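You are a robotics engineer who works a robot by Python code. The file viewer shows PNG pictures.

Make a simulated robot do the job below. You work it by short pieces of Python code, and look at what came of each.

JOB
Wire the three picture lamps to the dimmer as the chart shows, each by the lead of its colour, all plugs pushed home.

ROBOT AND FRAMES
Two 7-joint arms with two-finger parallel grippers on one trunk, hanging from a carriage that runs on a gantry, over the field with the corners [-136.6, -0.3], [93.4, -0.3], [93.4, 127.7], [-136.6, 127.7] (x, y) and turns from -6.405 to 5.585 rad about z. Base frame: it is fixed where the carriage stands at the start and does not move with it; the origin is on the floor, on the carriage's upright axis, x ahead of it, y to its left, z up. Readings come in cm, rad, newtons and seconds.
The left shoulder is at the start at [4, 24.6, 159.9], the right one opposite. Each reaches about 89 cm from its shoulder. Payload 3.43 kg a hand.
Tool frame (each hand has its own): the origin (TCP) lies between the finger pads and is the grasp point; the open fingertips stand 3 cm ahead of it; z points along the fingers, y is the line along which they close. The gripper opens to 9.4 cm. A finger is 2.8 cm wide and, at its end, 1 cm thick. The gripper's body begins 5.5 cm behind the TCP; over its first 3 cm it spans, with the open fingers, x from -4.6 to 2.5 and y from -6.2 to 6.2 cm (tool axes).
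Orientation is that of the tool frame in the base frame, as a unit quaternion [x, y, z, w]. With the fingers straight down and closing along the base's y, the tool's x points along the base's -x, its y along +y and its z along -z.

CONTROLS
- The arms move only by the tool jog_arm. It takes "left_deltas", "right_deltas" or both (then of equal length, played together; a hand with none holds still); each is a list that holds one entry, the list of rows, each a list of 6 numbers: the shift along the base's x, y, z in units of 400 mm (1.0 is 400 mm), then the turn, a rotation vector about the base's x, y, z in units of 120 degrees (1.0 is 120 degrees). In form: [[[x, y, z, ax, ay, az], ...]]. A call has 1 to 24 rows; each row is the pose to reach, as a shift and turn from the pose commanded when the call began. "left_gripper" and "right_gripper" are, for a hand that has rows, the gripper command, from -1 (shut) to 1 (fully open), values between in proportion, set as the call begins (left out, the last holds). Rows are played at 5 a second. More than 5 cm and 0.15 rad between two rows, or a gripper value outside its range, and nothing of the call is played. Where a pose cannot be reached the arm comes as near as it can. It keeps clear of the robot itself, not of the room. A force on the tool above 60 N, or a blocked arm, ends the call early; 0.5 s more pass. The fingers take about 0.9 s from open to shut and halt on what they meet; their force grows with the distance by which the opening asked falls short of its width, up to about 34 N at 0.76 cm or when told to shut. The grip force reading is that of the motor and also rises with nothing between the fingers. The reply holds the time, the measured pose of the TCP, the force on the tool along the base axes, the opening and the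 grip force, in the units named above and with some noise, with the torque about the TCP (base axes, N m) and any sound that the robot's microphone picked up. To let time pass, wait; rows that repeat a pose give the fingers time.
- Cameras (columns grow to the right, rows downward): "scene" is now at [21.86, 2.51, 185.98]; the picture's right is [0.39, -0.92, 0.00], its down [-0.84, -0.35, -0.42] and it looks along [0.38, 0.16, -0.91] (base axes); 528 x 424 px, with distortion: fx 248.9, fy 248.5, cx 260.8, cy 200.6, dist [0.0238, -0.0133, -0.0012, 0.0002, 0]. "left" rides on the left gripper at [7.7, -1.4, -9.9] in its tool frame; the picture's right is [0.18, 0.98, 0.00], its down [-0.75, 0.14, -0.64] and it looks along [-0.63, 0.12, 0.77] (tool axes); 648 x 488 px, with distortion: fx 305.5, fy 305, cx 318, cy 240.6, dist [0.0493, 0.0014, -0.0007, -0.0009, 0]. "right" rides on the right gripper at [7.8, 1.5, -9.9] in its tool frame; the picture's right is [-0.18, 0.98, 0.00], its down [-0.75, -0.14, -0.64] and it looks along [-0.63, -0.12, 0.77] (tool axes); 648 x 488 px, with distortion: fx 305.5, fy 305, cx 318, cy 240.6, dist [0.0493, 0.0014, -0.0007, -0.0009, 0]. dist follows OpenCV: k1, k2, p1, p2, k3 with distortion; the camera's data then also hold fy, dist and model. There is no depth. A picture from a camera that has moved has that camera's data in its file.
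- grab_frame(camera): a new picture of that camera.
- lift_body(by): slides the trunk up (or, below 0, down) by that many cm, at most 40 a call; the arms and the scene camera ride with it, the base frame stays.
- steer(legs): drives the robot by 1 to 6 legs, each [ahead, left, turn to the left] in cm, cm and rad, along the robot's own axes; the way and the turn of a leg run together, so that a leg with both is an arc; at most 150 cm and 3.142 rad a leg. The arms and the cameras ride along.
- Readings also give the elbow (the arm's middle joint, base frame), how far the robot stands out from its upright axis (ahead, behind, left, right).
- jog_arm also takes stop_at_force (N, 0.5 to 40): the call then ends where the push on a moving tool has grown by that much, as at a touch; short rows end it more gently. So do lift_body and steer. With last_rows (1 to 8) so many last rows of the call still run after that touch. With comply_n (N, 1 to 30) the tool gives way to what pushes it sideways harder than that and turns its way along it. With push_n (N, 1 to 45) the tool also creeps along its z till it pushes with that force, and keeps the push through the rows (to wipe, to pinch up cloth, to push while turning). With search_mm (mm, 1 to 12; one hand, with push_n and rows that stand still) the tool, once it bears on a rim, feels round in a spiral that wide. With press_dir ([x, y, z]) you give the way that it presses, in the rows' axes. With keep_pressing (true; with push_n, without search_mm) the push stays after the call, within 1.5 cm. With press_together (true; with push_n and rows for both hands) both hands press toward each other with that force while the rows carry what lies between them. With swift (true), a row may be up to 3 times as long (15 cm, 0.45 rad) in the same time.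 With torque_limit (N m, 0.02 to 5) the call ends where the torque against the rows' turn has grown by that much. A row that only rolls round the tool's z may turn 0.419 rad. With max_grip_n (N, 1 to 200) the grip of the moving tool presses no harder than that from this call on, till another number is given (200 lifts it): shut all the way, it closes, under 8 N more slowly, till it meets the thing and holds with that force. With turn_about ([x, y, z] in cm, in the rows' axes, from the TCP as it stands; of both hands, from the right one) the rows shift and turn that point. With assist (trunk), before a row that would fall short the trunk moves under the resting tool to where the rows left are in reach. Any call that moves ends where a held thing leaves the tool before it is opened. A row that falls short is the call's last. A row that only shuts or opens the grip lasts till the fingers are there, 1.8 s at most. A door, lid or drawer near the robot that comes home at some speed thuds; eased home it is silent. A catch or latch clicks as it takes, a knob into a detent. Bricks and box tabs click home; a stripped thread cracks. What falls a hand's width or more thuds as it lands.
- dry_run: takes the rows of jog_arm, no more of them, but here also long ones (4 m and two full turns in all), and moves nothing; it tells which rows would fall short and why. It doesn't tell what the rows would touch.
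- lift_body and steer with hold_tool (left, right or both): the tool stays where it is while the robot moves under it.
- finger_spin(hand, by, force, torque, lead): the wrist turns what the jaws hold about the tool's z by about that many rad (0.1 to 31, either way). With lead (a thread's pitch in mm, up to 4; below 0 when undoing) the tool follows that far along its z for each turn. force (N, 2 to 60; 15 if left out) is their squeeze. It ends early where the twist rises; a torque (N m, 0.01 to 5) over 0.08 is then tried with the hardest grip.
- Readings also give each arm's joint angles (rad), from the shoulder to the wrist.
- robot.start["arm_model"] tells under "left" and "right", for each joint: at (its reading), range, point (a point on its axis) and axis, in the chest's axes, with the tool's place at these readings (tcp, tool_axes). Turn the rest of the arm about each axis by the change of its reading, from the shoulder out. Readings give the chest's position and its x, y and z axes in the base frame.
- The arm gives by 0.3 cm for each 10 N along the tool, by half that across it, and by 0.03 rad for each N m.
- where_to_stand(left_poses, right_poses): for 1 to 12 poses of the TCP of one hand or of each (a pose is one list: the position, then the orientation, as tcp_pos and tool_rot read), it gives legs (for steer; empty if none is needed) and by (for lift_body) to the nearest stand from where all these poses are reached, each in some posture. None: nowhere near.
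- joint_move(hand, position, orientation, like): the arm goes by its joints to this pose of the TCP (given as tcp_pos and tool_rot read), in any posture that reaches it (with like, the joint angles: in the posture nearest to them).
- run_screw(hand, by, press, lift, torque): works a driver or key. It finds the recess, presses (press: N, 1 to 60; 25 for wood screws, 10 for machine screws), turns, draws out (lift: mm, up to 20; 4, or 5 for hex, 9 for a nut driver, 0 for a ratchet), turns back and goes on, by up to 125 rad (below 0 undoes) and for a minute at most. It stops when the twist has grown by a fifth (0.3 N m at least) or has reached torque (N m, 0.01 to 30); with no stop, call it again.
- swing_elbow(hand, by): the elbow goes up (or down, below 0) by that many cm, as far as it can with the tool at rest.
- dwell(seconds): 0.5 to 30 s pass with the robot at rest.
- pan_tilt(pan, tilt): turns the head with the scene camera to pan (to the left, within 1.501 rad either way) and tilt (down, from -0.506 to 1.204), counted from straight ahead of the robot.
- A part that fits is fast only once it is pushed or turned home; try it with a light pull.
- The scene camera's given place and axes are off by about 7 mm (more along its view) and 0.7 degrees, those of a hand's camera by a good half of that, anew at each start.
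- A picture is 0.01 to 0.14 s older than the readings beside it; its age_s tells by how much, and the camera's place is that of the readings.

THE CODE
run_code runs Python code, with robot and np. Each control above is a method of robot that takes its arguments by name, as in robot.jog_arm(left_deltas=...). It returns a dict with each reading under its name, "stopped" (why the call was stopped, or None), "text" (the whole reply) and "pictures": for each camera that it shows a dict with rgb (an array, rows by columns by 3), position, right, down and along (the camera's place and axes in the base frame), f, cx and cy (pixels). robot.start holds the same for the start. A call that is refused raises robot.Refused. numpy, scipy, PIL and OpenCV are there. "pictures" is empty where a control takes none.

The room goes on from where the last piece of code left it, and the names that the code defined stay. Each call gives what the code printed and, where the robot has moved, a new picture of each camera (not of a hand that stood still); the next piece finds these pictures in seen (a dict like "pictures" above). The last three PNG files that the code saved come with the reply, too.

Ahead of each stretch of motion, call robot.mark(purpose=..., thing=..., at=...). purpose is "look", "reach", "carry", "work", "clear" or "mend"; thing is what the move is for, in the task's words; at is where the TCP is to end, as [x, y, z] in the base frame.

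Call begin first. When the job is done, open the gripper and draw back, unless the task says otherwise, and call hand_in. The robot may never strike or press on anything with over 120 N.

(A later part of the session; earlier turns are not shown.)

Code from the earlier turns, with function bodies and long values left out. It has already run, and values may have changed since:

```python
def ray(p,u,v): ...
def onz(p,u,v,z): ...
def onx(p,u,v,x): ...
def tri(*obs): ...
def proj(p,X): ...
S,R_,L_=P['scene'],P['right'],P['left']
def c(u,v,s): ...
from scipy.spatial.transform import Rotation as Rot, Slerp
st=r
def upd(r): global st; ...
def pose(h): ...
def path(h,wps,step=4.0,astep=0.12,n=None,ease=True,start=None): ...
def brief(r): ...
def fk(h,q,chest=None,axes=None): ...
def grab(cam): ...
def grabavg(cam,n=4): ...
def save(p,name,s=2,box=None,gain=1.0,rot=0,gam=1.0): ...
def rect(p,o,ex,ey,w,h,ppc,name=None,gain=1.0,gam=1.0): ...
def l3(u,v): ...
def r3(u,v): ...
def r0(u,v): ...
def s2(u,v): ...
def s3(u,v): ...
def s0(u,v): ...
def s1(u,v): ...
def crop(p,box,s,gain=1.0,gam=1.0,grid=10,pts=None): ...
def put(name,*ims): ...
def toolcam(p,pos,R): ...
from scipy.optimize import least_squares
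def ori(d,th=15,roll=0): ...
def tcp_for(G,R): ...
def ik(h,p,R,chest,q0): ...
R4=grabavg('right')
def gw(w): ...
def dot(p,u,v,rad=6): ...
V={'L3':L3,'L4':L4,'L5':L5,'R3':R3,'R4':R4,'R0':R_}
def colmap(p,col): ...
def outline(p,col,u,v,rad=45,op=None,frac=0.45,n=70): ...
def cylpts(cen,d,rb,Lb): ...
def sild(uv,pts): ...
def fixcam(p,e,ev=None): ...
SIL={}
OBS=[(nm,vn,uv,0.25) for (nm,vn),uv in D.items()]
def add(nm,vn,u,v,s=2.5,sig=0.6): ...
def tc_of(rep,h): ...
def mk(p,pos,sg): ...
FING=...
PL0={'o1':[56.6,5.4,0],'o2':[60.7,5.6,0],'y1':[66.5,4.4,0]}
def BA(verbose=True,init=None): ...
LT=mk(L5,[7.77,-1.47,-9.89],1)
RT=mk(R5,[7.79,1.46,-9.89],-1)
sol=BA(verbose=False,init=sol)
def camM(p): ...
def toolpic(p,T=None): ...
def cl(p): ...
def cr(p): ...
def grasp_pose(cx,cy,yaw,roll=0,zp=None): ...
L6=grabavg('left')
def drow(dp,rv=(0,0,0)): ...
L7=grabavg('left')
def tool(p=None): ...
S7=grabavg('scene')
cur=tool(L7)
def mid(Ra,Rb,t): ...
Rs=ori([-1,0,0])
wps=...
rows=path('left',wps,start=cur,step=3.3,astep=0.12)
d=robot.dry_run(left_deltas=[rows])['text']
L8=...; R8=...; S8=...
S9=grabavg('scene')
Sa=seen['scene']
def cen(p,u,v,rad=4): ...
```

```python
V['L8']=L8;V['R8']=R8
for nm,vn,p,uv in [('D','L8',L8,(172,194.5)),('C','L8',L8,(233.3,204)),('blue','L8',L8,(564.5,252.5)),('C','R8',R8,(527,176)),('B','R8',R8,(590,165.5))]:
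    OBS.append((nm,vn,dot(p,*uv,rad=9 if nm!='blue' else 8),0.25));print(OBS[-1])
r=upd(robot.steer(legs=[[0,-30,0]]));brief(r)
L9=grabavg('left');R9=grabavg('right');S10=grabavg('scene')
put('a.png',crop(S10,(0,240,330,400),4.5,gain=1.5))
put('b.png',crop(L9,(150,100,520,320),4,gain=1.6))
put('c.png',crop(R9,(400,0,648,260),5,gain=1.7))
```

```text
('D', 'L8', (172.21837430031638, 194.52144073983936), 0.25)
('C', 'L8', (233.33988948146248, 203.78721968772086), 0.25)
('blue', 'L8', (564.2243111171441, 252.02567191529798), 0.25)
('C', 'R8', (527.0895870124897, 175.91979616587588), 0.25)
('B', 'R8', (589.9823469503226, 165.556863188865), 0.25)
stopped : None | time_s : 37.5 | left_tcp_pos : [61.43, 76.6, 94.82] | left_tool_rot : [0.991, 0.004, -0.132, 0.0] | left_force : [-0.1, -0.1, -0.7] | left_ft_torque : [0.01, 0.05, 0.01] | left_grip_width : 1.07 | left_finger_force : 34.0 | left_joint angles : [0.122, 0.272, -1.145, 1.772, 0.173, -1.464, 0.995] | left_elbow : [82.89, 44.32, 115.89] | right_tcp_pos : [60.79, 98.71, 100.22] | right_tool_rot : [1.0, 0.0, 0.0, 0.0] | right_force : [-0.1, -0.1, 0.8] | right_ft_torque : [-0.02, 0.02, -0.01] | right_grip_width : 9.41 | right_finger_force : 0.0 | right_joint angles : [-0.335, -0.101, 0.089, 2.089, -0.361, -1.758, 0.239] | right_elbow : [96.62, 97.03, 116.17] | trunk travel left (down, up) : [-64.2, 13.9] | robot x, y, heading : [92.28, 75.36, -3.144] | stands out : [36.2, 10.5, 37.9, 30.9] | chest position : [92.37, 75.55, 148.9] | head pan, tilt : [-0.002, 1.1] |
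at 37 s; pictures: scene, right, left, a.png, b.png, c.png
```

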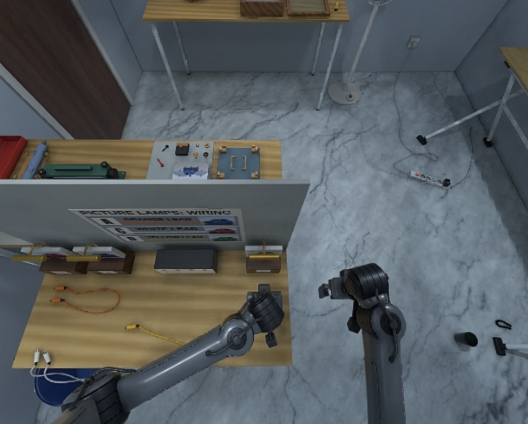

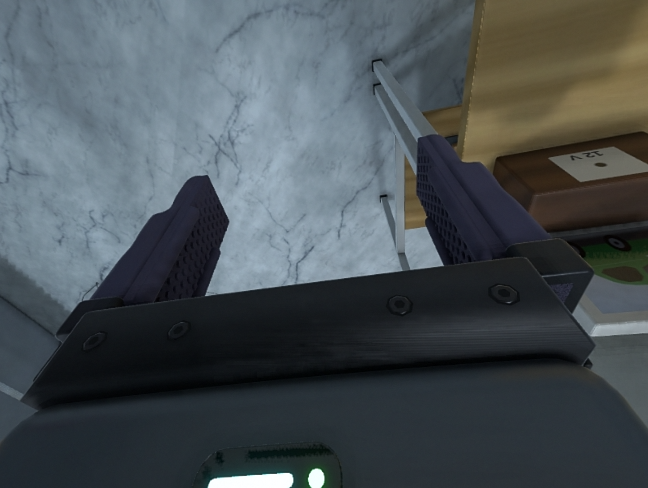

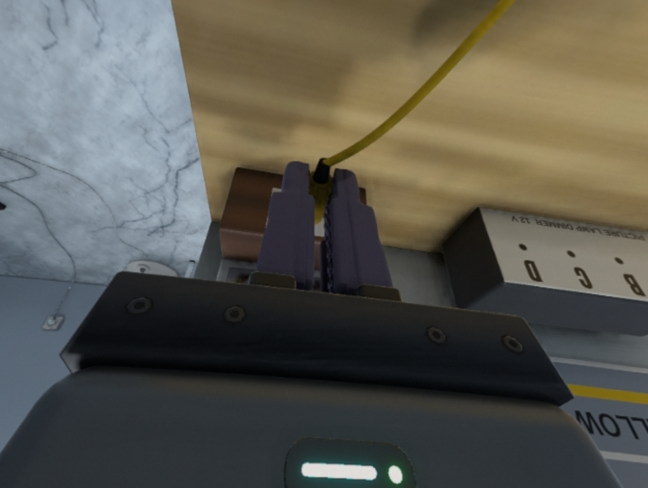

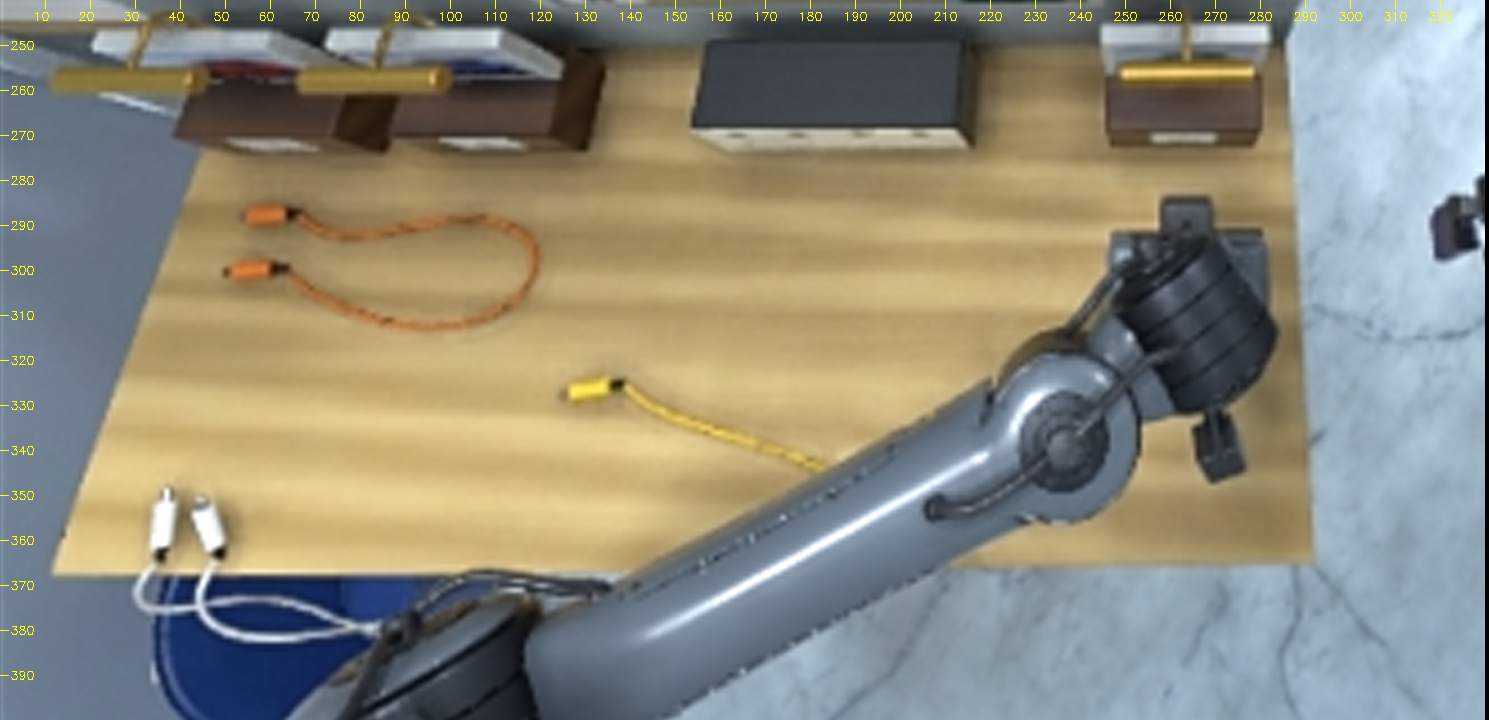

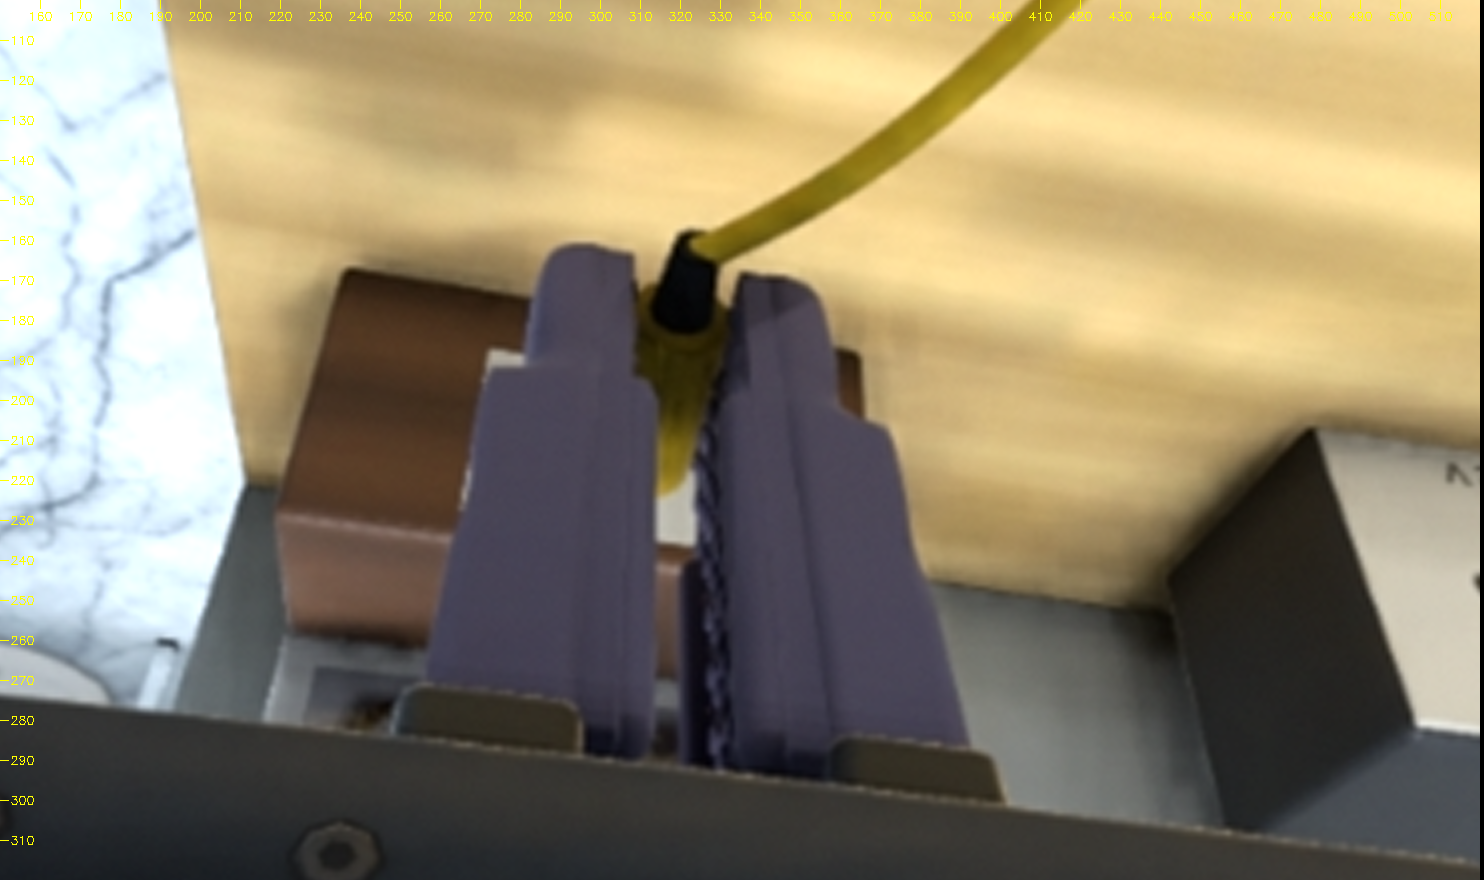

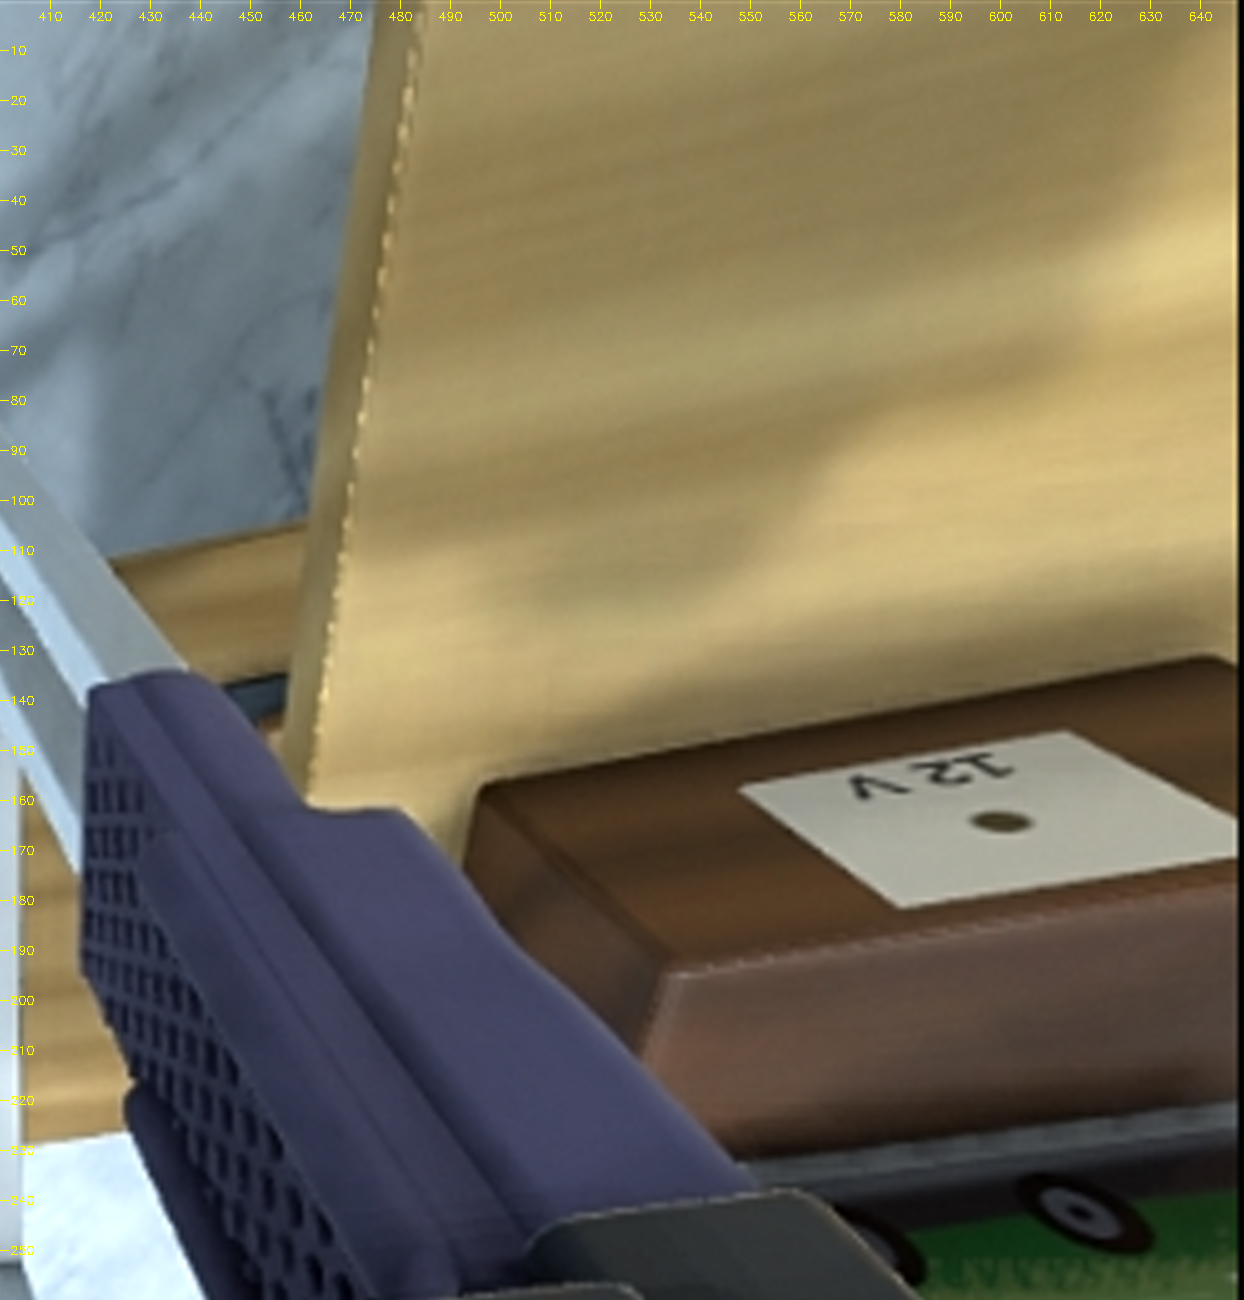

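```python
V['L9']=L9;V['R9']=R9;V['L6']=L6
print(R4['position'],R8['position'],R4['along'],R8['along'])
TCPR={'L3':(60.52,22.45,111.04),'L4':(60.41,22.54,99.99),'L5':(66.65,7.03,89.59),'L6':(66.7,5.16,85.29),'L8':(61.43,46.53,94.71),'L9':(61.43,76.6,94.82),
 'R3':(60.84,68.6,111.22),'R4':(60.86,68.59,100.27),'R8':(60.88,68.55,100.24),'R9':(60.79,98.71,100.22),'R0':(54.31,-8.33,117.18)}
def blend(p,tcp,T):
    q=dict(p);q['position']=np.array(p['position'])+0.5*(np.array(tcp)-toolpic(p,T)[0]);return q
for k,t in TCPR.items():
    print(k,np.array(t)-toolpic(V[k],LT if k[0]=='L' else RT)[0]);V[k]=blend(V[k],t,LT if k[0]=='L' else RT)
for nm,vn,p,uv in [('D','L9',L9,(523,247)),('C','L9',L9,(571,254)),('B','L9',L9,(619.5,261)),('green','R9',R9,(600,164.3))]:
    OBS.append((nm,vn,dot(p,*uv,rad=9 if vn[0]=='R' else 7),0.25));print(OBS[-1])
def addp(nm,vn,u,v,sig=0.6): OBS.append((nm,vn,(u,v),sig))
addp('gl3','L9',272,187.5);addp('gl3','R9',547.7,157.4);add('gl3','R3',624,406);addp('gl1','R9',613.7,146);addp('gl4','R9',580,181.7);add('gl4','R3',610,446)
addp('gBR','L9',236,166.8,1.0);addp('gBR','R9',496,157,1.0);add('gBR','R3',572,402,sig=1.0)
addp('gBL','L9',365.3,188,1.0);addp('gBL','R9',643,130.7,1.0);add('gBL','R4',777,470,sig=1.0);add('gBL','R3',783,366,sig=1.0)
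addp('dBFR','L9',479,206.5);addp('dBFR','L8',153,152);add('dBFR','R3',1002,325);addp('dTFR','L9',503.5,282.5);addp('dTFR','L8',111,230);addp('dBFL','L8',375,190)
for nm,uv in [('o1',(88,153)),('o2',(187,162)),('y1',(316,198))]: SIL[nm,'L6']=outline(L6,'o',*uv,rad=55)
import inspect
def BA(verbose=True,init=None,show=None):
    names=sorted({o[0] for o in OBS});vs=list(V);pl=sorted({k[0] for k in SIL})
    idx={};x0=[]
    def reg(k,v): idx[k]=slice(len(x0),len(x0)+len(v));x0.extend(init[k] if init and k in init else v)
    reg('eL',[0]*6);reg('eR',[0]*6);reg('misc',[1.35,0,3.0,0.6,2.6,82.6,0.3]);reg('face',[52.05,86.3])
    for v in vs: reg('v'+v,[0]*6)
    for n in pl: reg('p'+n,PL0[n])
    for n in names:
        ob=[(V[o[1]],*o[2]) for o in OBS if o[0]==n]
        reg('x'+n,list(tri(*ob)[0]) if len(ob)>1 else list(onx(*ob[0],52.05)))
    byv={v:[o for o in OBS if o[1]==v] for v in vs}
    def res(x,det=False):
        g=lambda k:x[idx[k]];w,dy,zt,rb,Lb,zp,bias=g('misc');out=[];info=[]
        C={v:fixcam(V[v],g('e'+v[0]),g('v'+v)) for v in vs};TC={'L':fixcam(LT,g('eL')),'R':fixcam(RT,g('eR'))}
        for k in('eL','eR'): out+= [g(k)[:3]/0.3,g(k)[3:]/0.006]
        for v in vs: s=2 if v=='R0' else 1;out+=[g('v'+v)[:3]/(0.07*s),g('v'+v)[3:]/(0.0015*s)]
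        out.append([(w-1.37)/0.05,dy/0.05,(zt-3)/0.05,(bias-0.4)/0.2])
        for cam,(sx,sy,op),uv in FING:
            e=proj(TC[cam],[sx*w,sy*(op/2+dy),zt])[0]-uv;out.append(e/0.8);info.append(('f',cam,sx,sy,op,e))
        for v in vs:
            if byv[v]:
                E=proj(C[v],[g('x'+o[0]) for o in byv[v]])-np.array([o[2] for o in byv[v]])
                out.append((E/np.array([o[3] for o in byv[v]])[:,None]).ravel())
                if det: info+=[(o[0],v,e) for o,e in zip(byv[v],E)]
        for n in names:
            if n in('A','B','C','D','red','blue','green') or n[1]=='l': out.append([(g('x'+n)[0]-g('face')[0])/0.05])
            if n in('A','B','C','D','red','blue','green'): out.append([(g('x'+n)[2]-g('face')[1])/(0.02 if len(n)==1 else 0.1)])
        for (n,v),pts in SIL.items():
            a=g('p'+n);e=sild(proj(C[v],cylpts(np.array([a[0],a[1],zp]),[np.sin(a[2]),-np.cos(a[2]),0],rb,Lb)),pts[::2])+bias
            out.append(e/1.2);info.append((n,v,np.array([e.mean(),e.std()])))
        return info if det else np.concatenate(out)
    s=least_squares(res,np.array(x0,float),loss='soft_l1',f_scale=1.5,x_scale='jac',max_nfev=15)
    sol={k:s.x[i] for k,i in idx.items()}
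    sd=np.sqrt(np.diag(np.linalg.inv(s.jac.T@s.jac)))
    if verbose:
        for k in sol:
            if show is None or k in show: print(k,sol[k],'+-',sd[idx[k]] if k[0]!='v' else '')
        for i in res(s.x,True):
            if np.abs(i[-1]).max()>1.0: print(i)
    return sol
import time;t=time.time();sol=BA(init=sol);print(time.time()-t)
```

```text
[ 68.71  67.07 110.16] [ 68.72  67.07 110.11] [-0.632  0.12  -0.766] [-0.631  0.12  -0.766]
L3 [ 0.073 -0.055  0.1  ]
L4 [ 0.029  0.023 -0.016]
L5 [ 0.097 -0.101 -0.135]
L6 [-0.018 -0.074 -0.055]
L8 [ 0.059  0.024 -0.138]
L9 [ 0.08   0.113 -0.084]
R3 [0.085 0.137 0.012]
R4 [-0.05   0.041 -0.011]
R8 [-0.043  0.001  0.012]
R9 [-0.109  0.025 -0.073]
R0 [ 0.047  0.078 -0.022]
('D', 'L9', (522.4258614323054, 246.6259512138611), 0.25)
('C', 'L9', (570.638294434056, 253.5271756277366), 0.25)
('B', 'L9', (618.5340863638545, 260.35148712861786), 0.25)
('green', 'R9', (600.2219899398399, 164.2926758017546), 0.25)
eL [ 0.014  0.172 -0.16  -0.006  0.003  0.008] +- [0.031 0.055 0.079 0.003 0.002 0.001]
eR [ 0.199  0.462  0.343 -0.004  0.    -0.002] +- [0.047 0.065 0.087 0.003 0.002 0.001]
misc [ 1.366  0.074  3.003  0.611  2.617 82.574  0.132] +- [0.016 0.021 0.049 0.009 0.026 0.109 0.14 ]
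face [52.059 86.392] +- [0.057 0.103]
vL3 [ 0.004  0.069 -0.018  0.001  0.     0.   ] +- 
vL4 [ 0.026 -0.068  0.01  -0.001 -0.    -0.   ] +- 
vL5 [ 0.018 -0.047 -0.007 -0.     0.     0.   ] +- 
vR3 [ 0.049  0.064  0.026  0.001 -0.001 -0.   ] +- 
vR4 [-0.066 -0.023  0.026 -0.001  0.001 -0.001] +- 
vR0 [-0.078 -0.014 -0.07  -0.001  0.001  0.001] +- 
vL8 [-0.018  0.01  -0.001 -0.     0.    -0.   ] +- 
vR8 [-0.043  0.02   0.01   0.     0.001 -0.   ] +- 
vL9 [ 0.057 -0.014 -0.068  0.    -0.001  0.001] +- 
vR9 [ 0.012 -0.034  0.011 -0.     0.     0.   ] +- 
vL6 [-0.022  0.032  0.019 -0.    -0.001 -0.001] +- 
po1 [56.743  5.334  0.057] +- [0.054 0.076 0.01 ]
po2 [60.737  5.549  0.058] +- [0.047 0.076 0.009]
py1 [66.551  4.306 -0.065] +- [0.046 0.08  0.009]
xA [52.061 42.811 86.391] +- [0.059 0.053 0.104]
xB [52.066 47.408 86.396] +- [0.059 0.053 0.103]
xC [52.063 52.007 86.394] +- [0.06  0.048 0.103]
xD [52.054 56.603 86.393] +- [0.063 0.052 0.103]
xbl1 [52.058 25.243 83.957] +- [0.075 0.07  0.178]
xbl2 [52.062 20.135 83.888] +- [0.075 0.077 0.182]
xbl3 [52.057 20.168 88.303] +- [0.075 0.072 0.153]
xbl4 [52.054 25.181 88.429] +- [0.075 0.065 0.152]
xblue [52.061 22.708 86.359] +- [0.059 0.056 0.113]
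xdBFL [51.88  39.913 82.062] +- [0.073 0.06  0.124]
xdBFR [51.907 59.418 82.041] +- [0.082 0.061 0.125]
xdTFL [51.929 39.867 90.171] +- [0.067 0.06  0.107]
xdTFR [51.807 59.478 90.197] +- [0.08  0.059 0.108]
xgBL [51.917 70.802 82.031] +- [0.101 0.081 0.156]
xgBR [51.864 82.618 81.943] +- [0.12  0.085 0.178]
xgl1 [52.052 74.227 83.923] +- [0.068 0.069 0.127]
xgl2 [52.056 74.149 88.443] +- [0.075 0.076 0.152]
xgl3 [52.053 79.229 83.92 ] +- [0.069 0.067 0.124]
xgl4 [52.031 79.182 88.221] +- [0.069 0.075 0.126]
xgreen [52.082 76.729 86.384] +- [0.062 0.06  0.108]
xrBL [51.865  0.612 81.884] +- [0.245 0.313 0.348]
xrTL [51.935  0.793 88.758] +- [0.083 0.106 0.112]
xred [52.081  6.668 86.352] +- [0.065 0.097 0.139]
xrl2 [52.057  4.117 83.931] +- [0.074 0.117 0.139]
xtc [80.726 -2.398 81.737] +- [0.141 0.147 0.168]
('f', 'R', -1, -1, 9.41, array([0.184, 3.29 ]))
('f', 'R', -1, 1, 9.41, array([-0.301, -1.557]))
('rBL', 'L4', array([-1.074,  0.181]))
19.90915822982788
at 37 s; pictures: none, as the robot has not moved
```

```python
def vcam(k): return fixcam(V[k],sol['e'+k[0]],sol['v'+k])
def tool_from_true(q):   # tool pose from a corrected left camera
    return toolpic(q,fixcam(LT,sol['eL']))
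cur=tool_from_true(vcam('L9'));print(cur[0],cur[1].as_quat())
BAR=0.97
held={'zg':2.85,'front':1.65}
def ins_pose(sock,gap,R=Rs):  # gap: tip to face
    G=np.array([sol['face'][0]+gap+BAR+held['front'],sock[1],sock[2]]);return G-R.apply([0,0,held['zg']])
sk=sol['xgreen'];pp=ins_pose(sk,0.55);print(pp)
rows=path('left',[(pp+[2.5,0,0.8],Rs),(pp+[1.0,0,0],Rs)],start=cur,step=2.5,n=4)+path('left',[(pp+[0.3,0,0],Rs)],start=cur,n=1)+path('left',[(pp,Rs)],start=cur,n=1)
print(robot.dry_run(left_deltas=[rows])['text'])
r=upd(robot.jog_arm(left_deltas=[rows]));brief(r)
L10=grabavg('left');R10=grabavg('right',8)
def plugpts(tp):
    p,R=tp;G=p+R.apply([0,0,held['zg']]);d=R.apply([-np.cos(np.radians(15)),0,np.sin(np.radians(15))])
    return G,d,G+d*(held['front']+BAR)
tp=tool(L10);G,d,tip=plugpts(tp);print('tip',tip,d)
Rc=fixcam(blend(R10,st['right_tcp_pos'],RT),sol['eR'],sol['vR9']);Lc=cl(blend(L10,st['left_tcp_pos'],LT))
put('a.png',crop(R10,(540,105,648,200),12,gain=2.0,pts=proj(Rc,[tip,sk,G+d*held['front']])))
put('b.png',crop(L10,(170,110,440,300),5,gain=1.6,pts=proj(Lc,[tip,sk]+[sol['x'+k] for k in('gl1','gl2','gl3','gl4','gBL','gBR')])))
```

```text
[61.455 76.526 94.784] [ 0.991  0.003 -0.131 -0.001]
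[55.967 76.729 89.137]
every row is in reach
stopped : None | time_s : 38.9 | left_tcp_pos : [55.92, 76.72, 89.19] | left_tool_rot : [0.992, 0.0, -0.13, 0.0] | left_force : [0.5, -0.1, -1.0] | left_ft_torque : [0.04, -0.01, -0.01] | left_grip_width : 1.07 | left_finger_force : 33.9 | left_joint angles : [0.136, 0.15, -0.998, 1.478, 0.087, -1.286, 0.92] | left_elbow : [82.05, 48.41, 115.48] | right_tcp_pos : [60.78, 98.74, 100.22] | right_tool_rot : [1.0, 0.0, 0.0, 0.0] | right_force : [-0.3, 0.7, -0.2] | right_ft_torque : [0.01, 0.03, -0.02] | right_grip_width : 9.41 | right_finger_force : 0.0 | right_joint angles : [-0.335, -0.101, 0.089, 2.089, -0.361, -1.758, 0.239] | right_elbow : [96.62, 97.03, 116.17] | left joints allow a turn about the tool's z of : [6.283, -1.745] | trunk travel left (down, up) : [-64.2, 13.9] | robot x, y, heading : [92.28, 75.4, -3.144] | stands out : [39.2, 10.5, 34.8, 30.9] | chest position : [92.37, 75.58, 148.9] | head pan, tilt : [-0.002, 1.1] | 
tip [52.51  76.697 86.46 ] [-1.     0.001 -0.001]
at 39 s; pictures: scene, left, a.png, b.png
```

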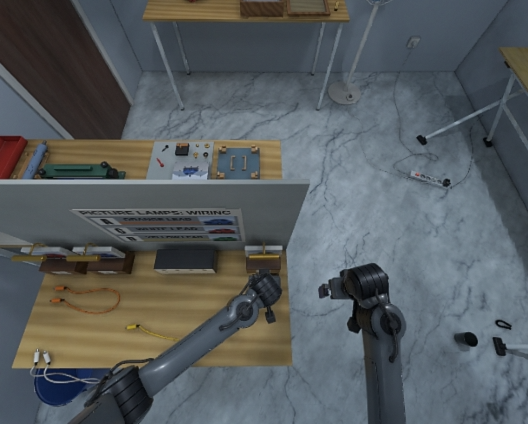

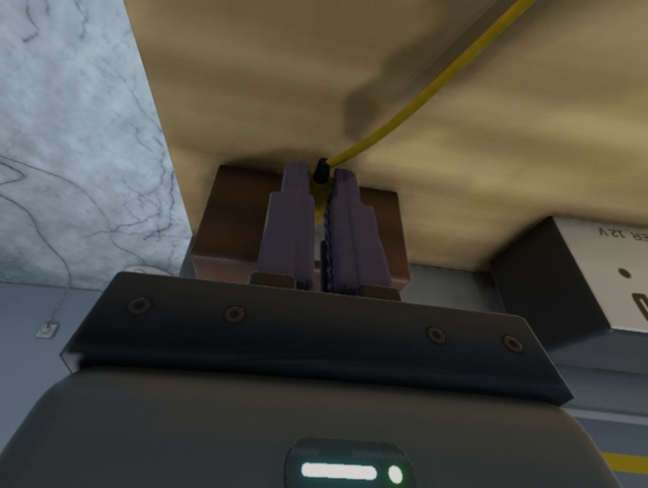

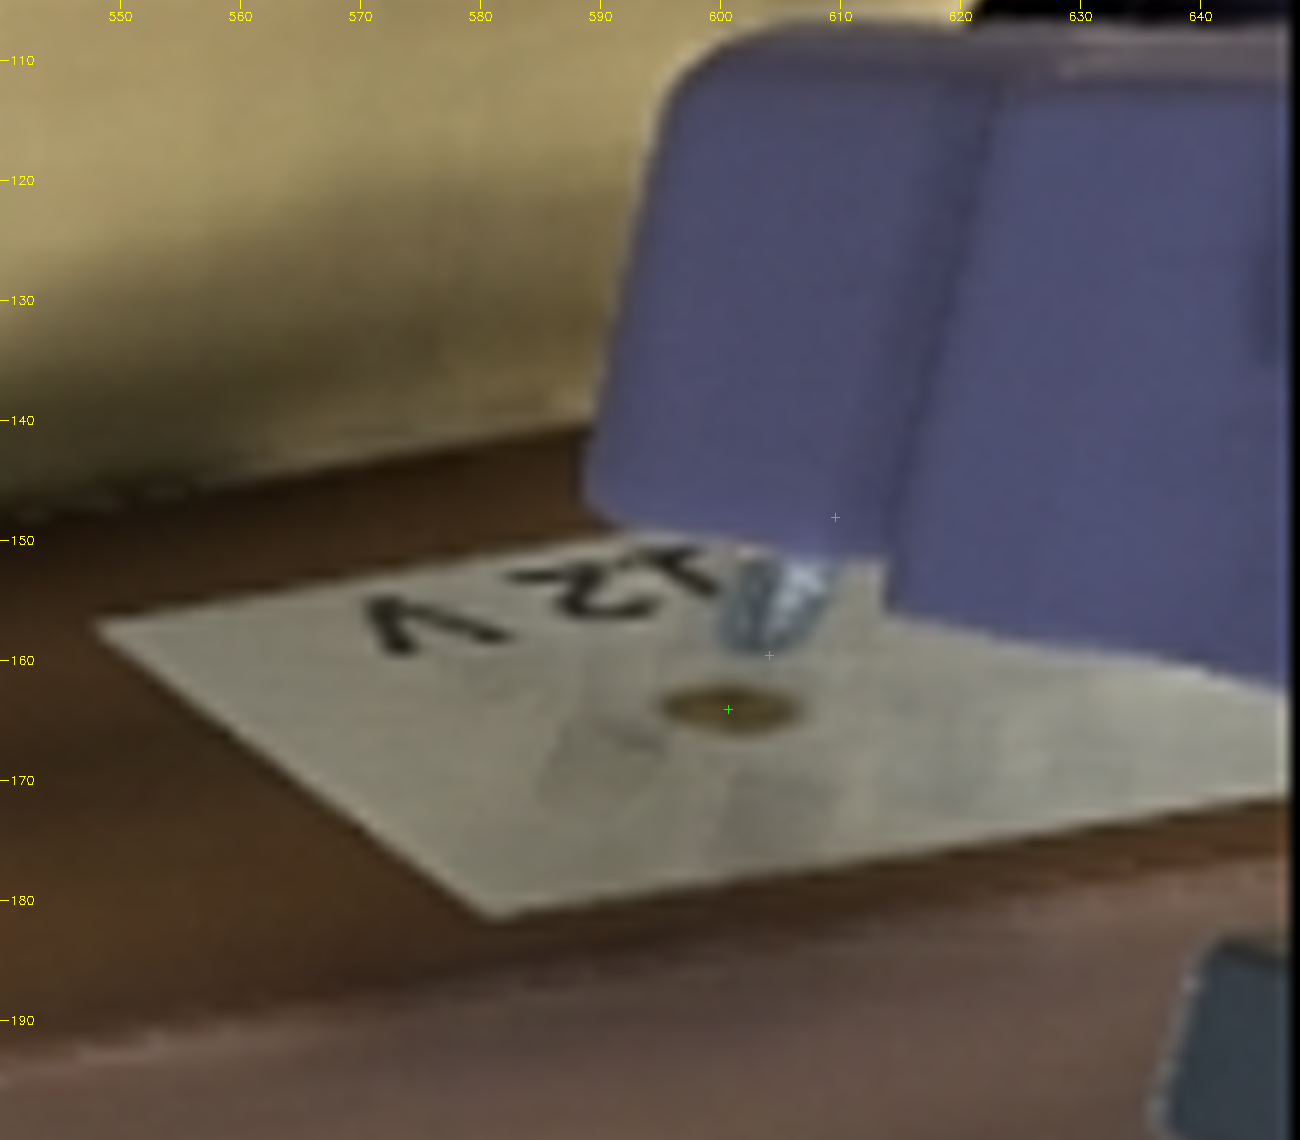

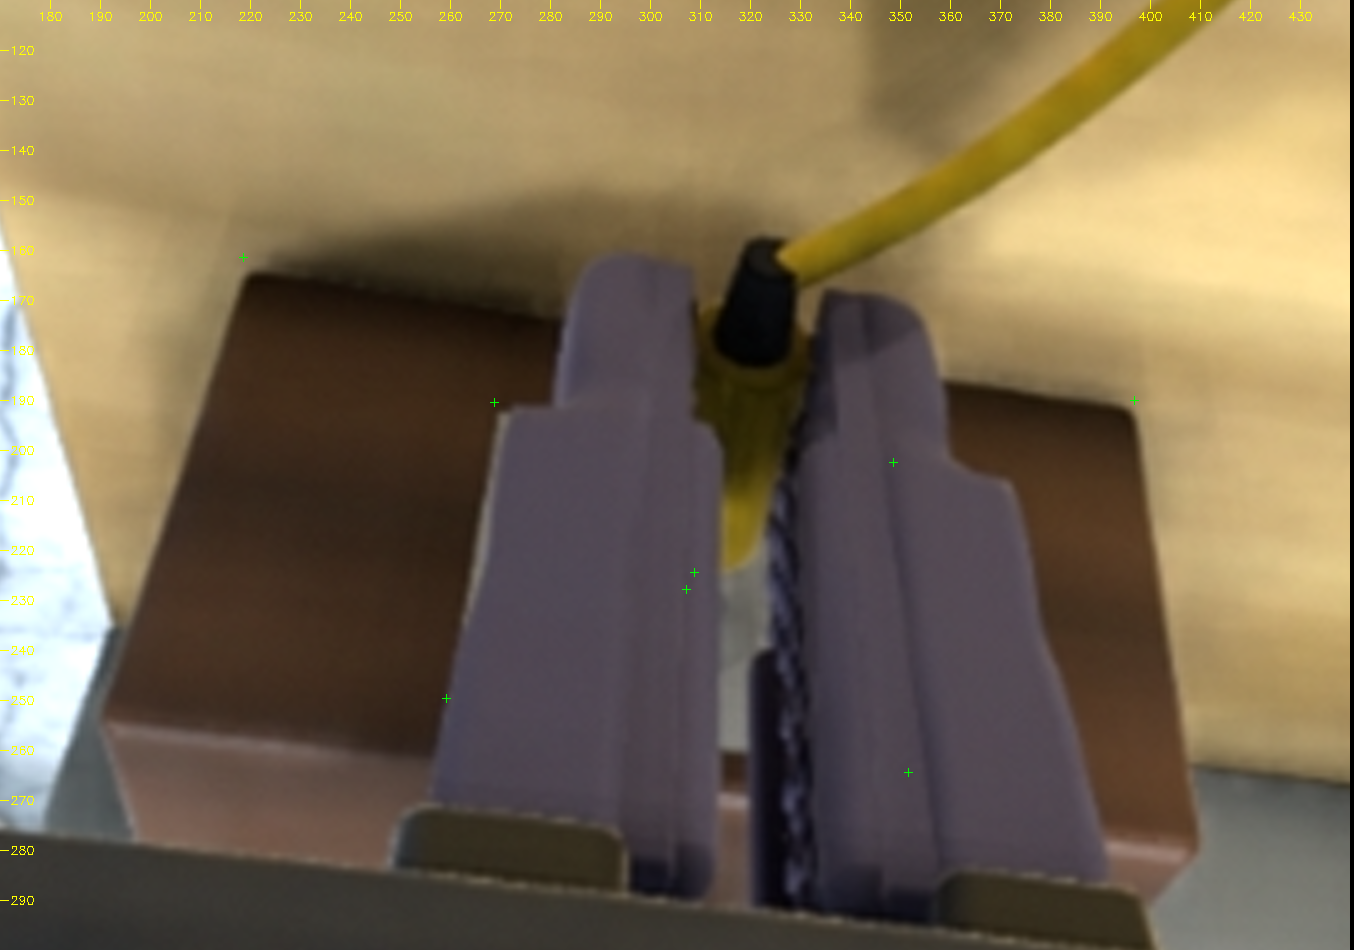

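```python
robot.mark(purpose="work",thing="push the yellow plug home in the green car's lamp",at=[54.4,76.7,89.15])
x_before=st['left_tcp_pos'][0]
rows=[drow([-s,0,-0.02]) for s in (0.3,0.55,0.75,0.95,1.15,1.35,1.5,1.62,1.72,1.72,1.72)]
r=upd(robot.jog_arm(left_deltas=[rows],stop_at_force=20));print(r['text'])
L11=grabavg('left');R11=grabavg('right',8)
tp=tool(L11);G,d,tip=plugpts(tp);print('tip',tip,d)
put('a.png',crop(R11,(540,105,648,200),12,gain=2.0,pts=proj(Rc,[tip,sk,G+d*held['front']])))
put('b.png',crop(L11,(170,110,440,300),5,gain=1.6))
```

```text
time_s: 41.3
left_tcp_pos: [54.56, 76.82, 89.18]
left_tool_rot: [0.992, -0.002, -0.126, 0.001]
left_force: [8.6, -1.5, 3.0]
left_mean force: [8.32, -1.21, 3.47]
left_ft_torque: [-0.01, -0.09, 0.03]
left_grip_width: 1.07
left_finger_force: 34.4
left_joint angles: [0.148, 0.124, -0.956, 1.445, 0.059, -1.283, 0.901]
left_elbow: [81.48, 49.27, 115.46]
right_tcp_pos: [61.02, 98.72, 100.26]
right_tool_rot: [1.0, 0.0, 0.001, 0.0]
right_force: [0.1, 0.5, -0.4]
right_mean force: [0.19, 0.26, -0.09]
right_ft_torque: [0.0, 0.01, 0.02]
right_grip_width: 9.41
right_finger_force: 0.0
right_joint angles: [-0.335, -0.101, 0.089, 2.089, -0.361, -1.758, 0.239]
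right_elbow: [96.62, 97.03, 116.17]
left joints allow a turn about the tool's z of: [6.283, -1.745]
trunk travel left (down, up): [-64.2, 13.9]
robot x, y, heading: [92.27, 75.4, -3.144]
stands out: [40.6, 10.6, 34.1, 30.9]
chest position: [92.42, 75.55, 148.91]
chest axes: [[-1.0, -0.0002, -0.0011], [0.0002, -1.0, 0.0002], [-0.0011, 0.0002, 1.0]]
head pan, tilt: [-0.002, 1.1]
heard: snap
tip [51.217 76.747 86.361] [-1.     0.004 -0.009]
at 41 s; pictures: scene, left, a.png, b.png
```

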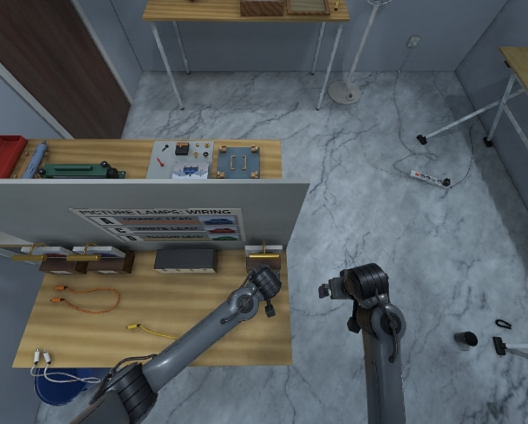

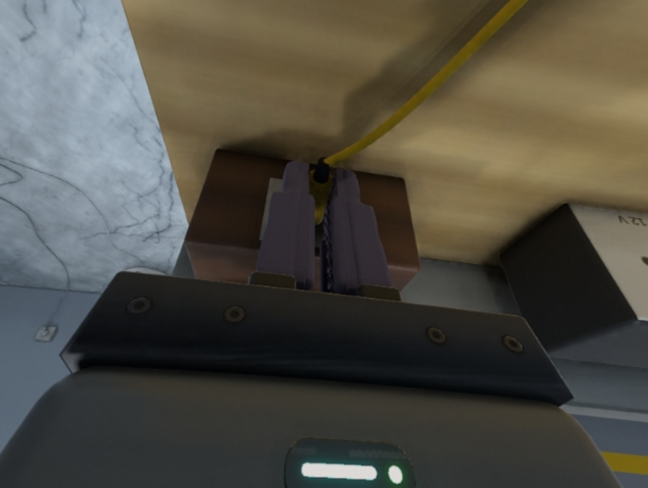

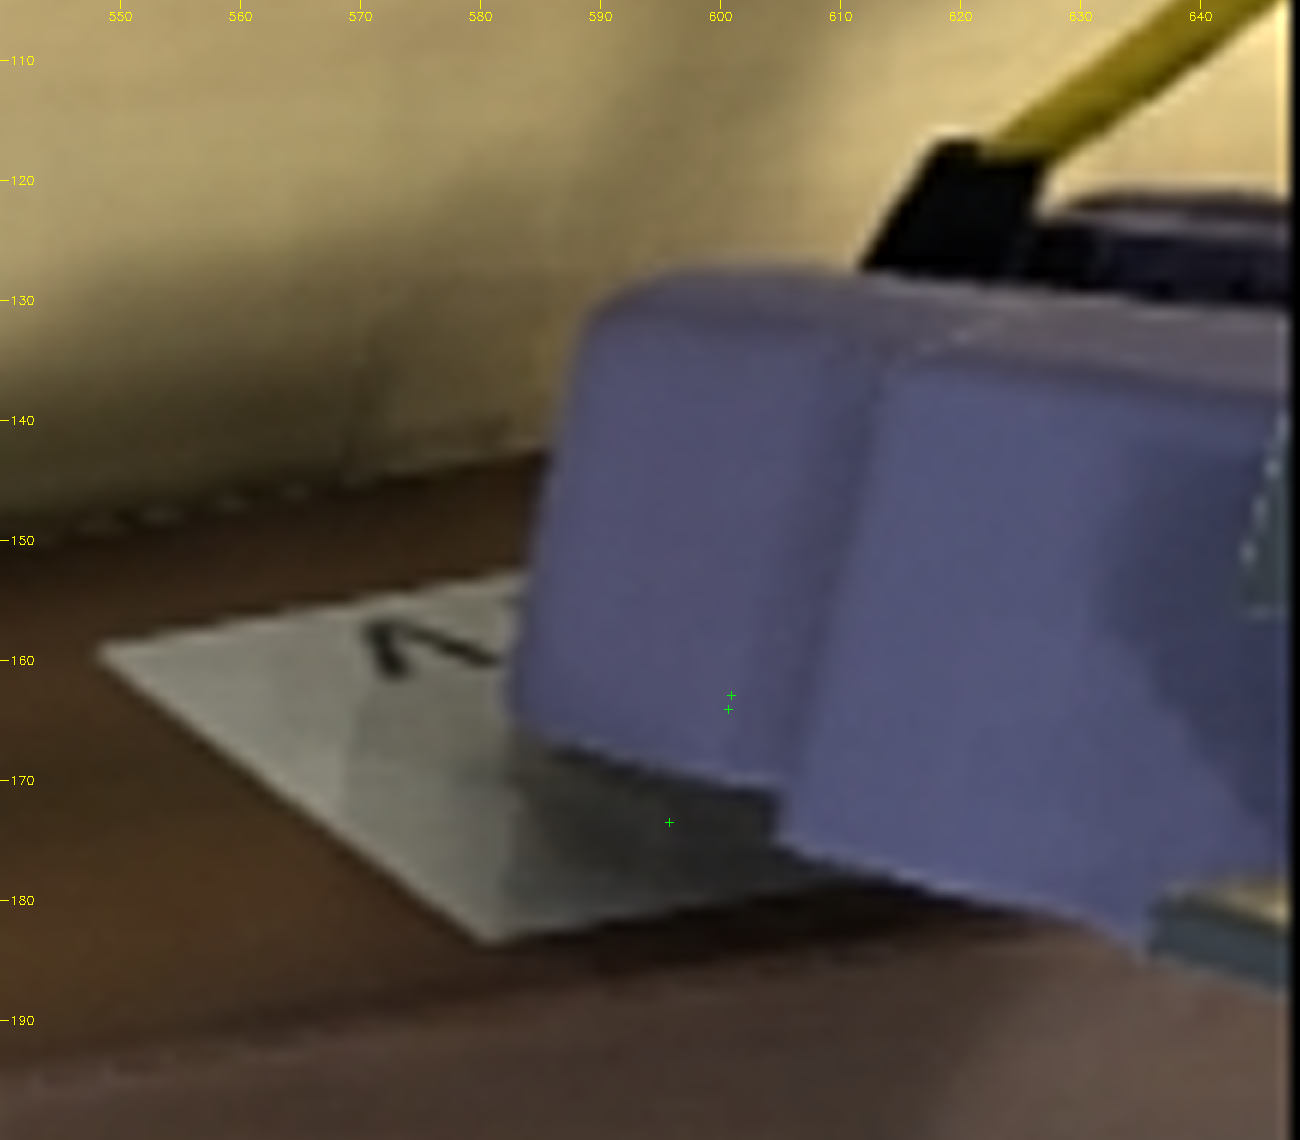

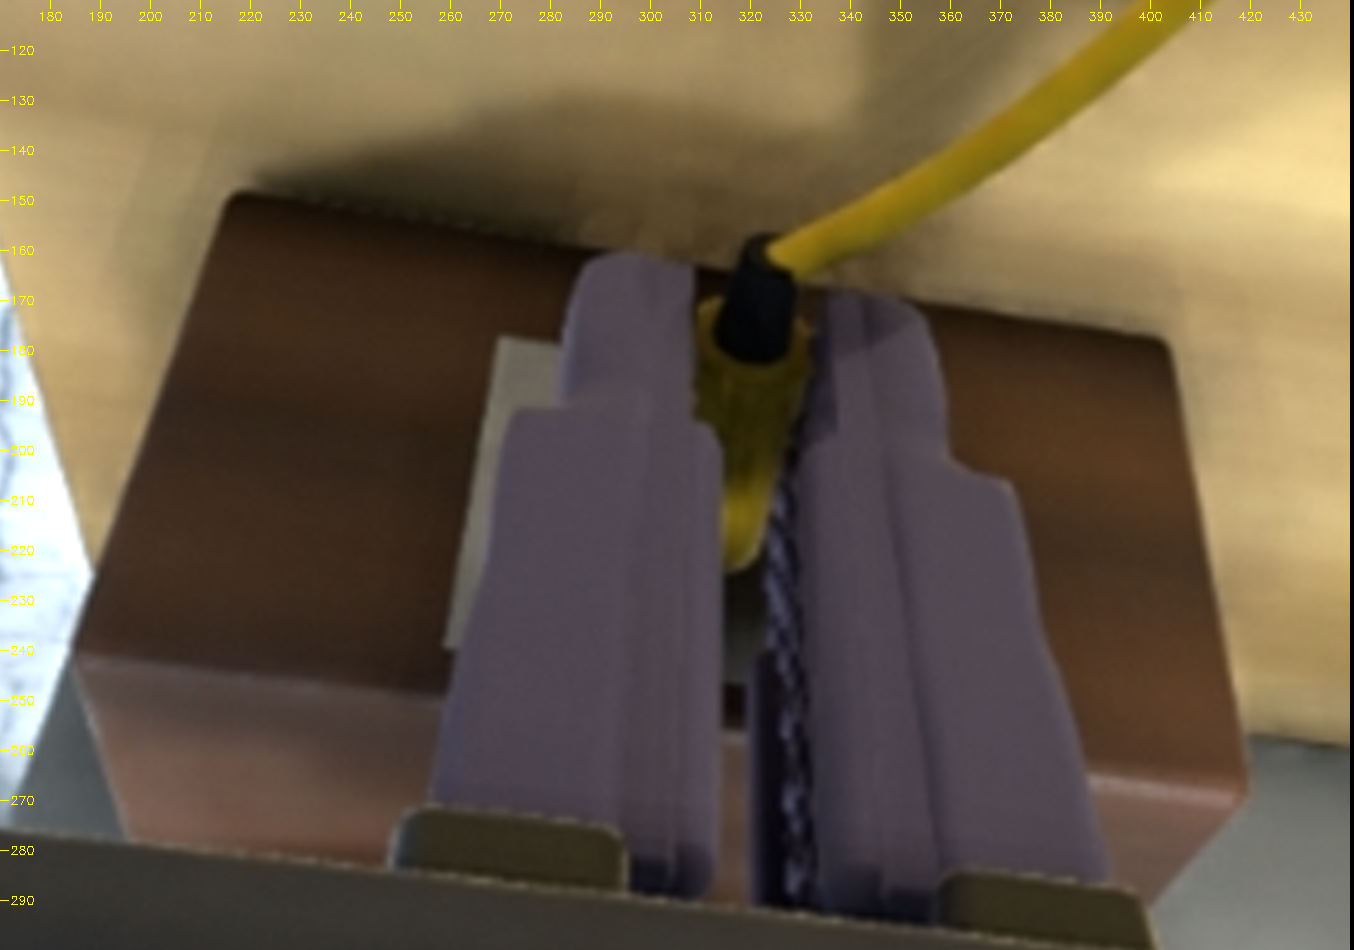

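```python
rows=[drow([-s,0,-0.03]) for s in (0.15,0.3,0.35,0.35,0.35)]
r=upd(robot.jog_arm(left_deltas=[rows],stop_at_force=15));print(r['text'])
L12=grabavg('left');R12=grabavg('right',8)
tp=tool(L12);G,d,tip=plugpts(tp);print('tip',tip,d)
put('a.png',crop(R11,(560,135,630,195),10,gain=2.0),crop(R12,(560,135,630,195),10,gain=2.0))
put('b.png',crop(L12,(170,110,440,300),5,gain=1.6))
# barrel length from earlier views
a=sol['po2'];dd=np.array([np.sin(a[2]),-np.cos(a[2]),0]);f0=np.array([a[0],a[1],sol['misc'][5]])+dd*1.31
ims=[]
for k,bx in (('L4',(505,115,540,150)),('L6',(180,175,220,210)),('R0',(402,76,437,111))):
    ims.append(crop(V[k],bx,14,gain=1.3,pts=proj(vcam(k),cylpts(f0+dd*0.475,dd,0.275,0.95)[:28:2])))
put('c.png',*ims)
```

```text
time_s: 42.5
left_tcp_pos: [54.58, 76.78, 89.19]
left_tool_rot: [0.992, -0.001, -0.125, 0.003]
left_force: [12.6, -3.4, 7.4]
left_mean force: [12.53, -3.48, 7.62]
left_ft_torque: [-0.08, -0.13, 0.08]
left_grip_width: 1.07
left_finger_force: 34.0
left_joint angles: [0.152, 0.119, -0.955, 1.436, 0.059, -1.286, 0.899]
left_elbow: [81.41, 49.62, 115.56]
right_tcp_pos: [61.03, 98.72, 100.14]
right_tool_rot: [1.0, 0.0, 0.001, 0.0]
right_force: [-0.2, 0.6, 0.6]
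right_mean force: [0.16, -0.31, -0.12]
right_ft_torque: [-0.03, 0.0, -0.03]
right_grip_width: 9.41
right_finger_force: 0.0
right_joint angles: [-0.335, -0.101, 0.089, 2.089, -0.361, -1.758, 0.239]
right_elbow: [96.62, 97.03, 116.17]
left joints allow a turn about the tool's z of: [6.283, -1.571]
trunk travel left (down, up): [-64.2, 13.9]
robot x, y, heading: [92.28, 75.4, -3.144]
stands out: [40.7, 10.7, 33.9, 30.9]
chest position: [92.46, 75.52, 148.91]
chest axes: [[-1.0, -0.0002, -0.0016], [0.0002, -1.0, 0.0006], [-0.0016, 0.0006, 1.0]]
head pan, tilt: [-0.002, 1.1]
tip [51.19  76.759 86.46 ] [-1.     0.002 -0.011]
at 43 s; pictures: scene, a.png, b.png, c.png
```

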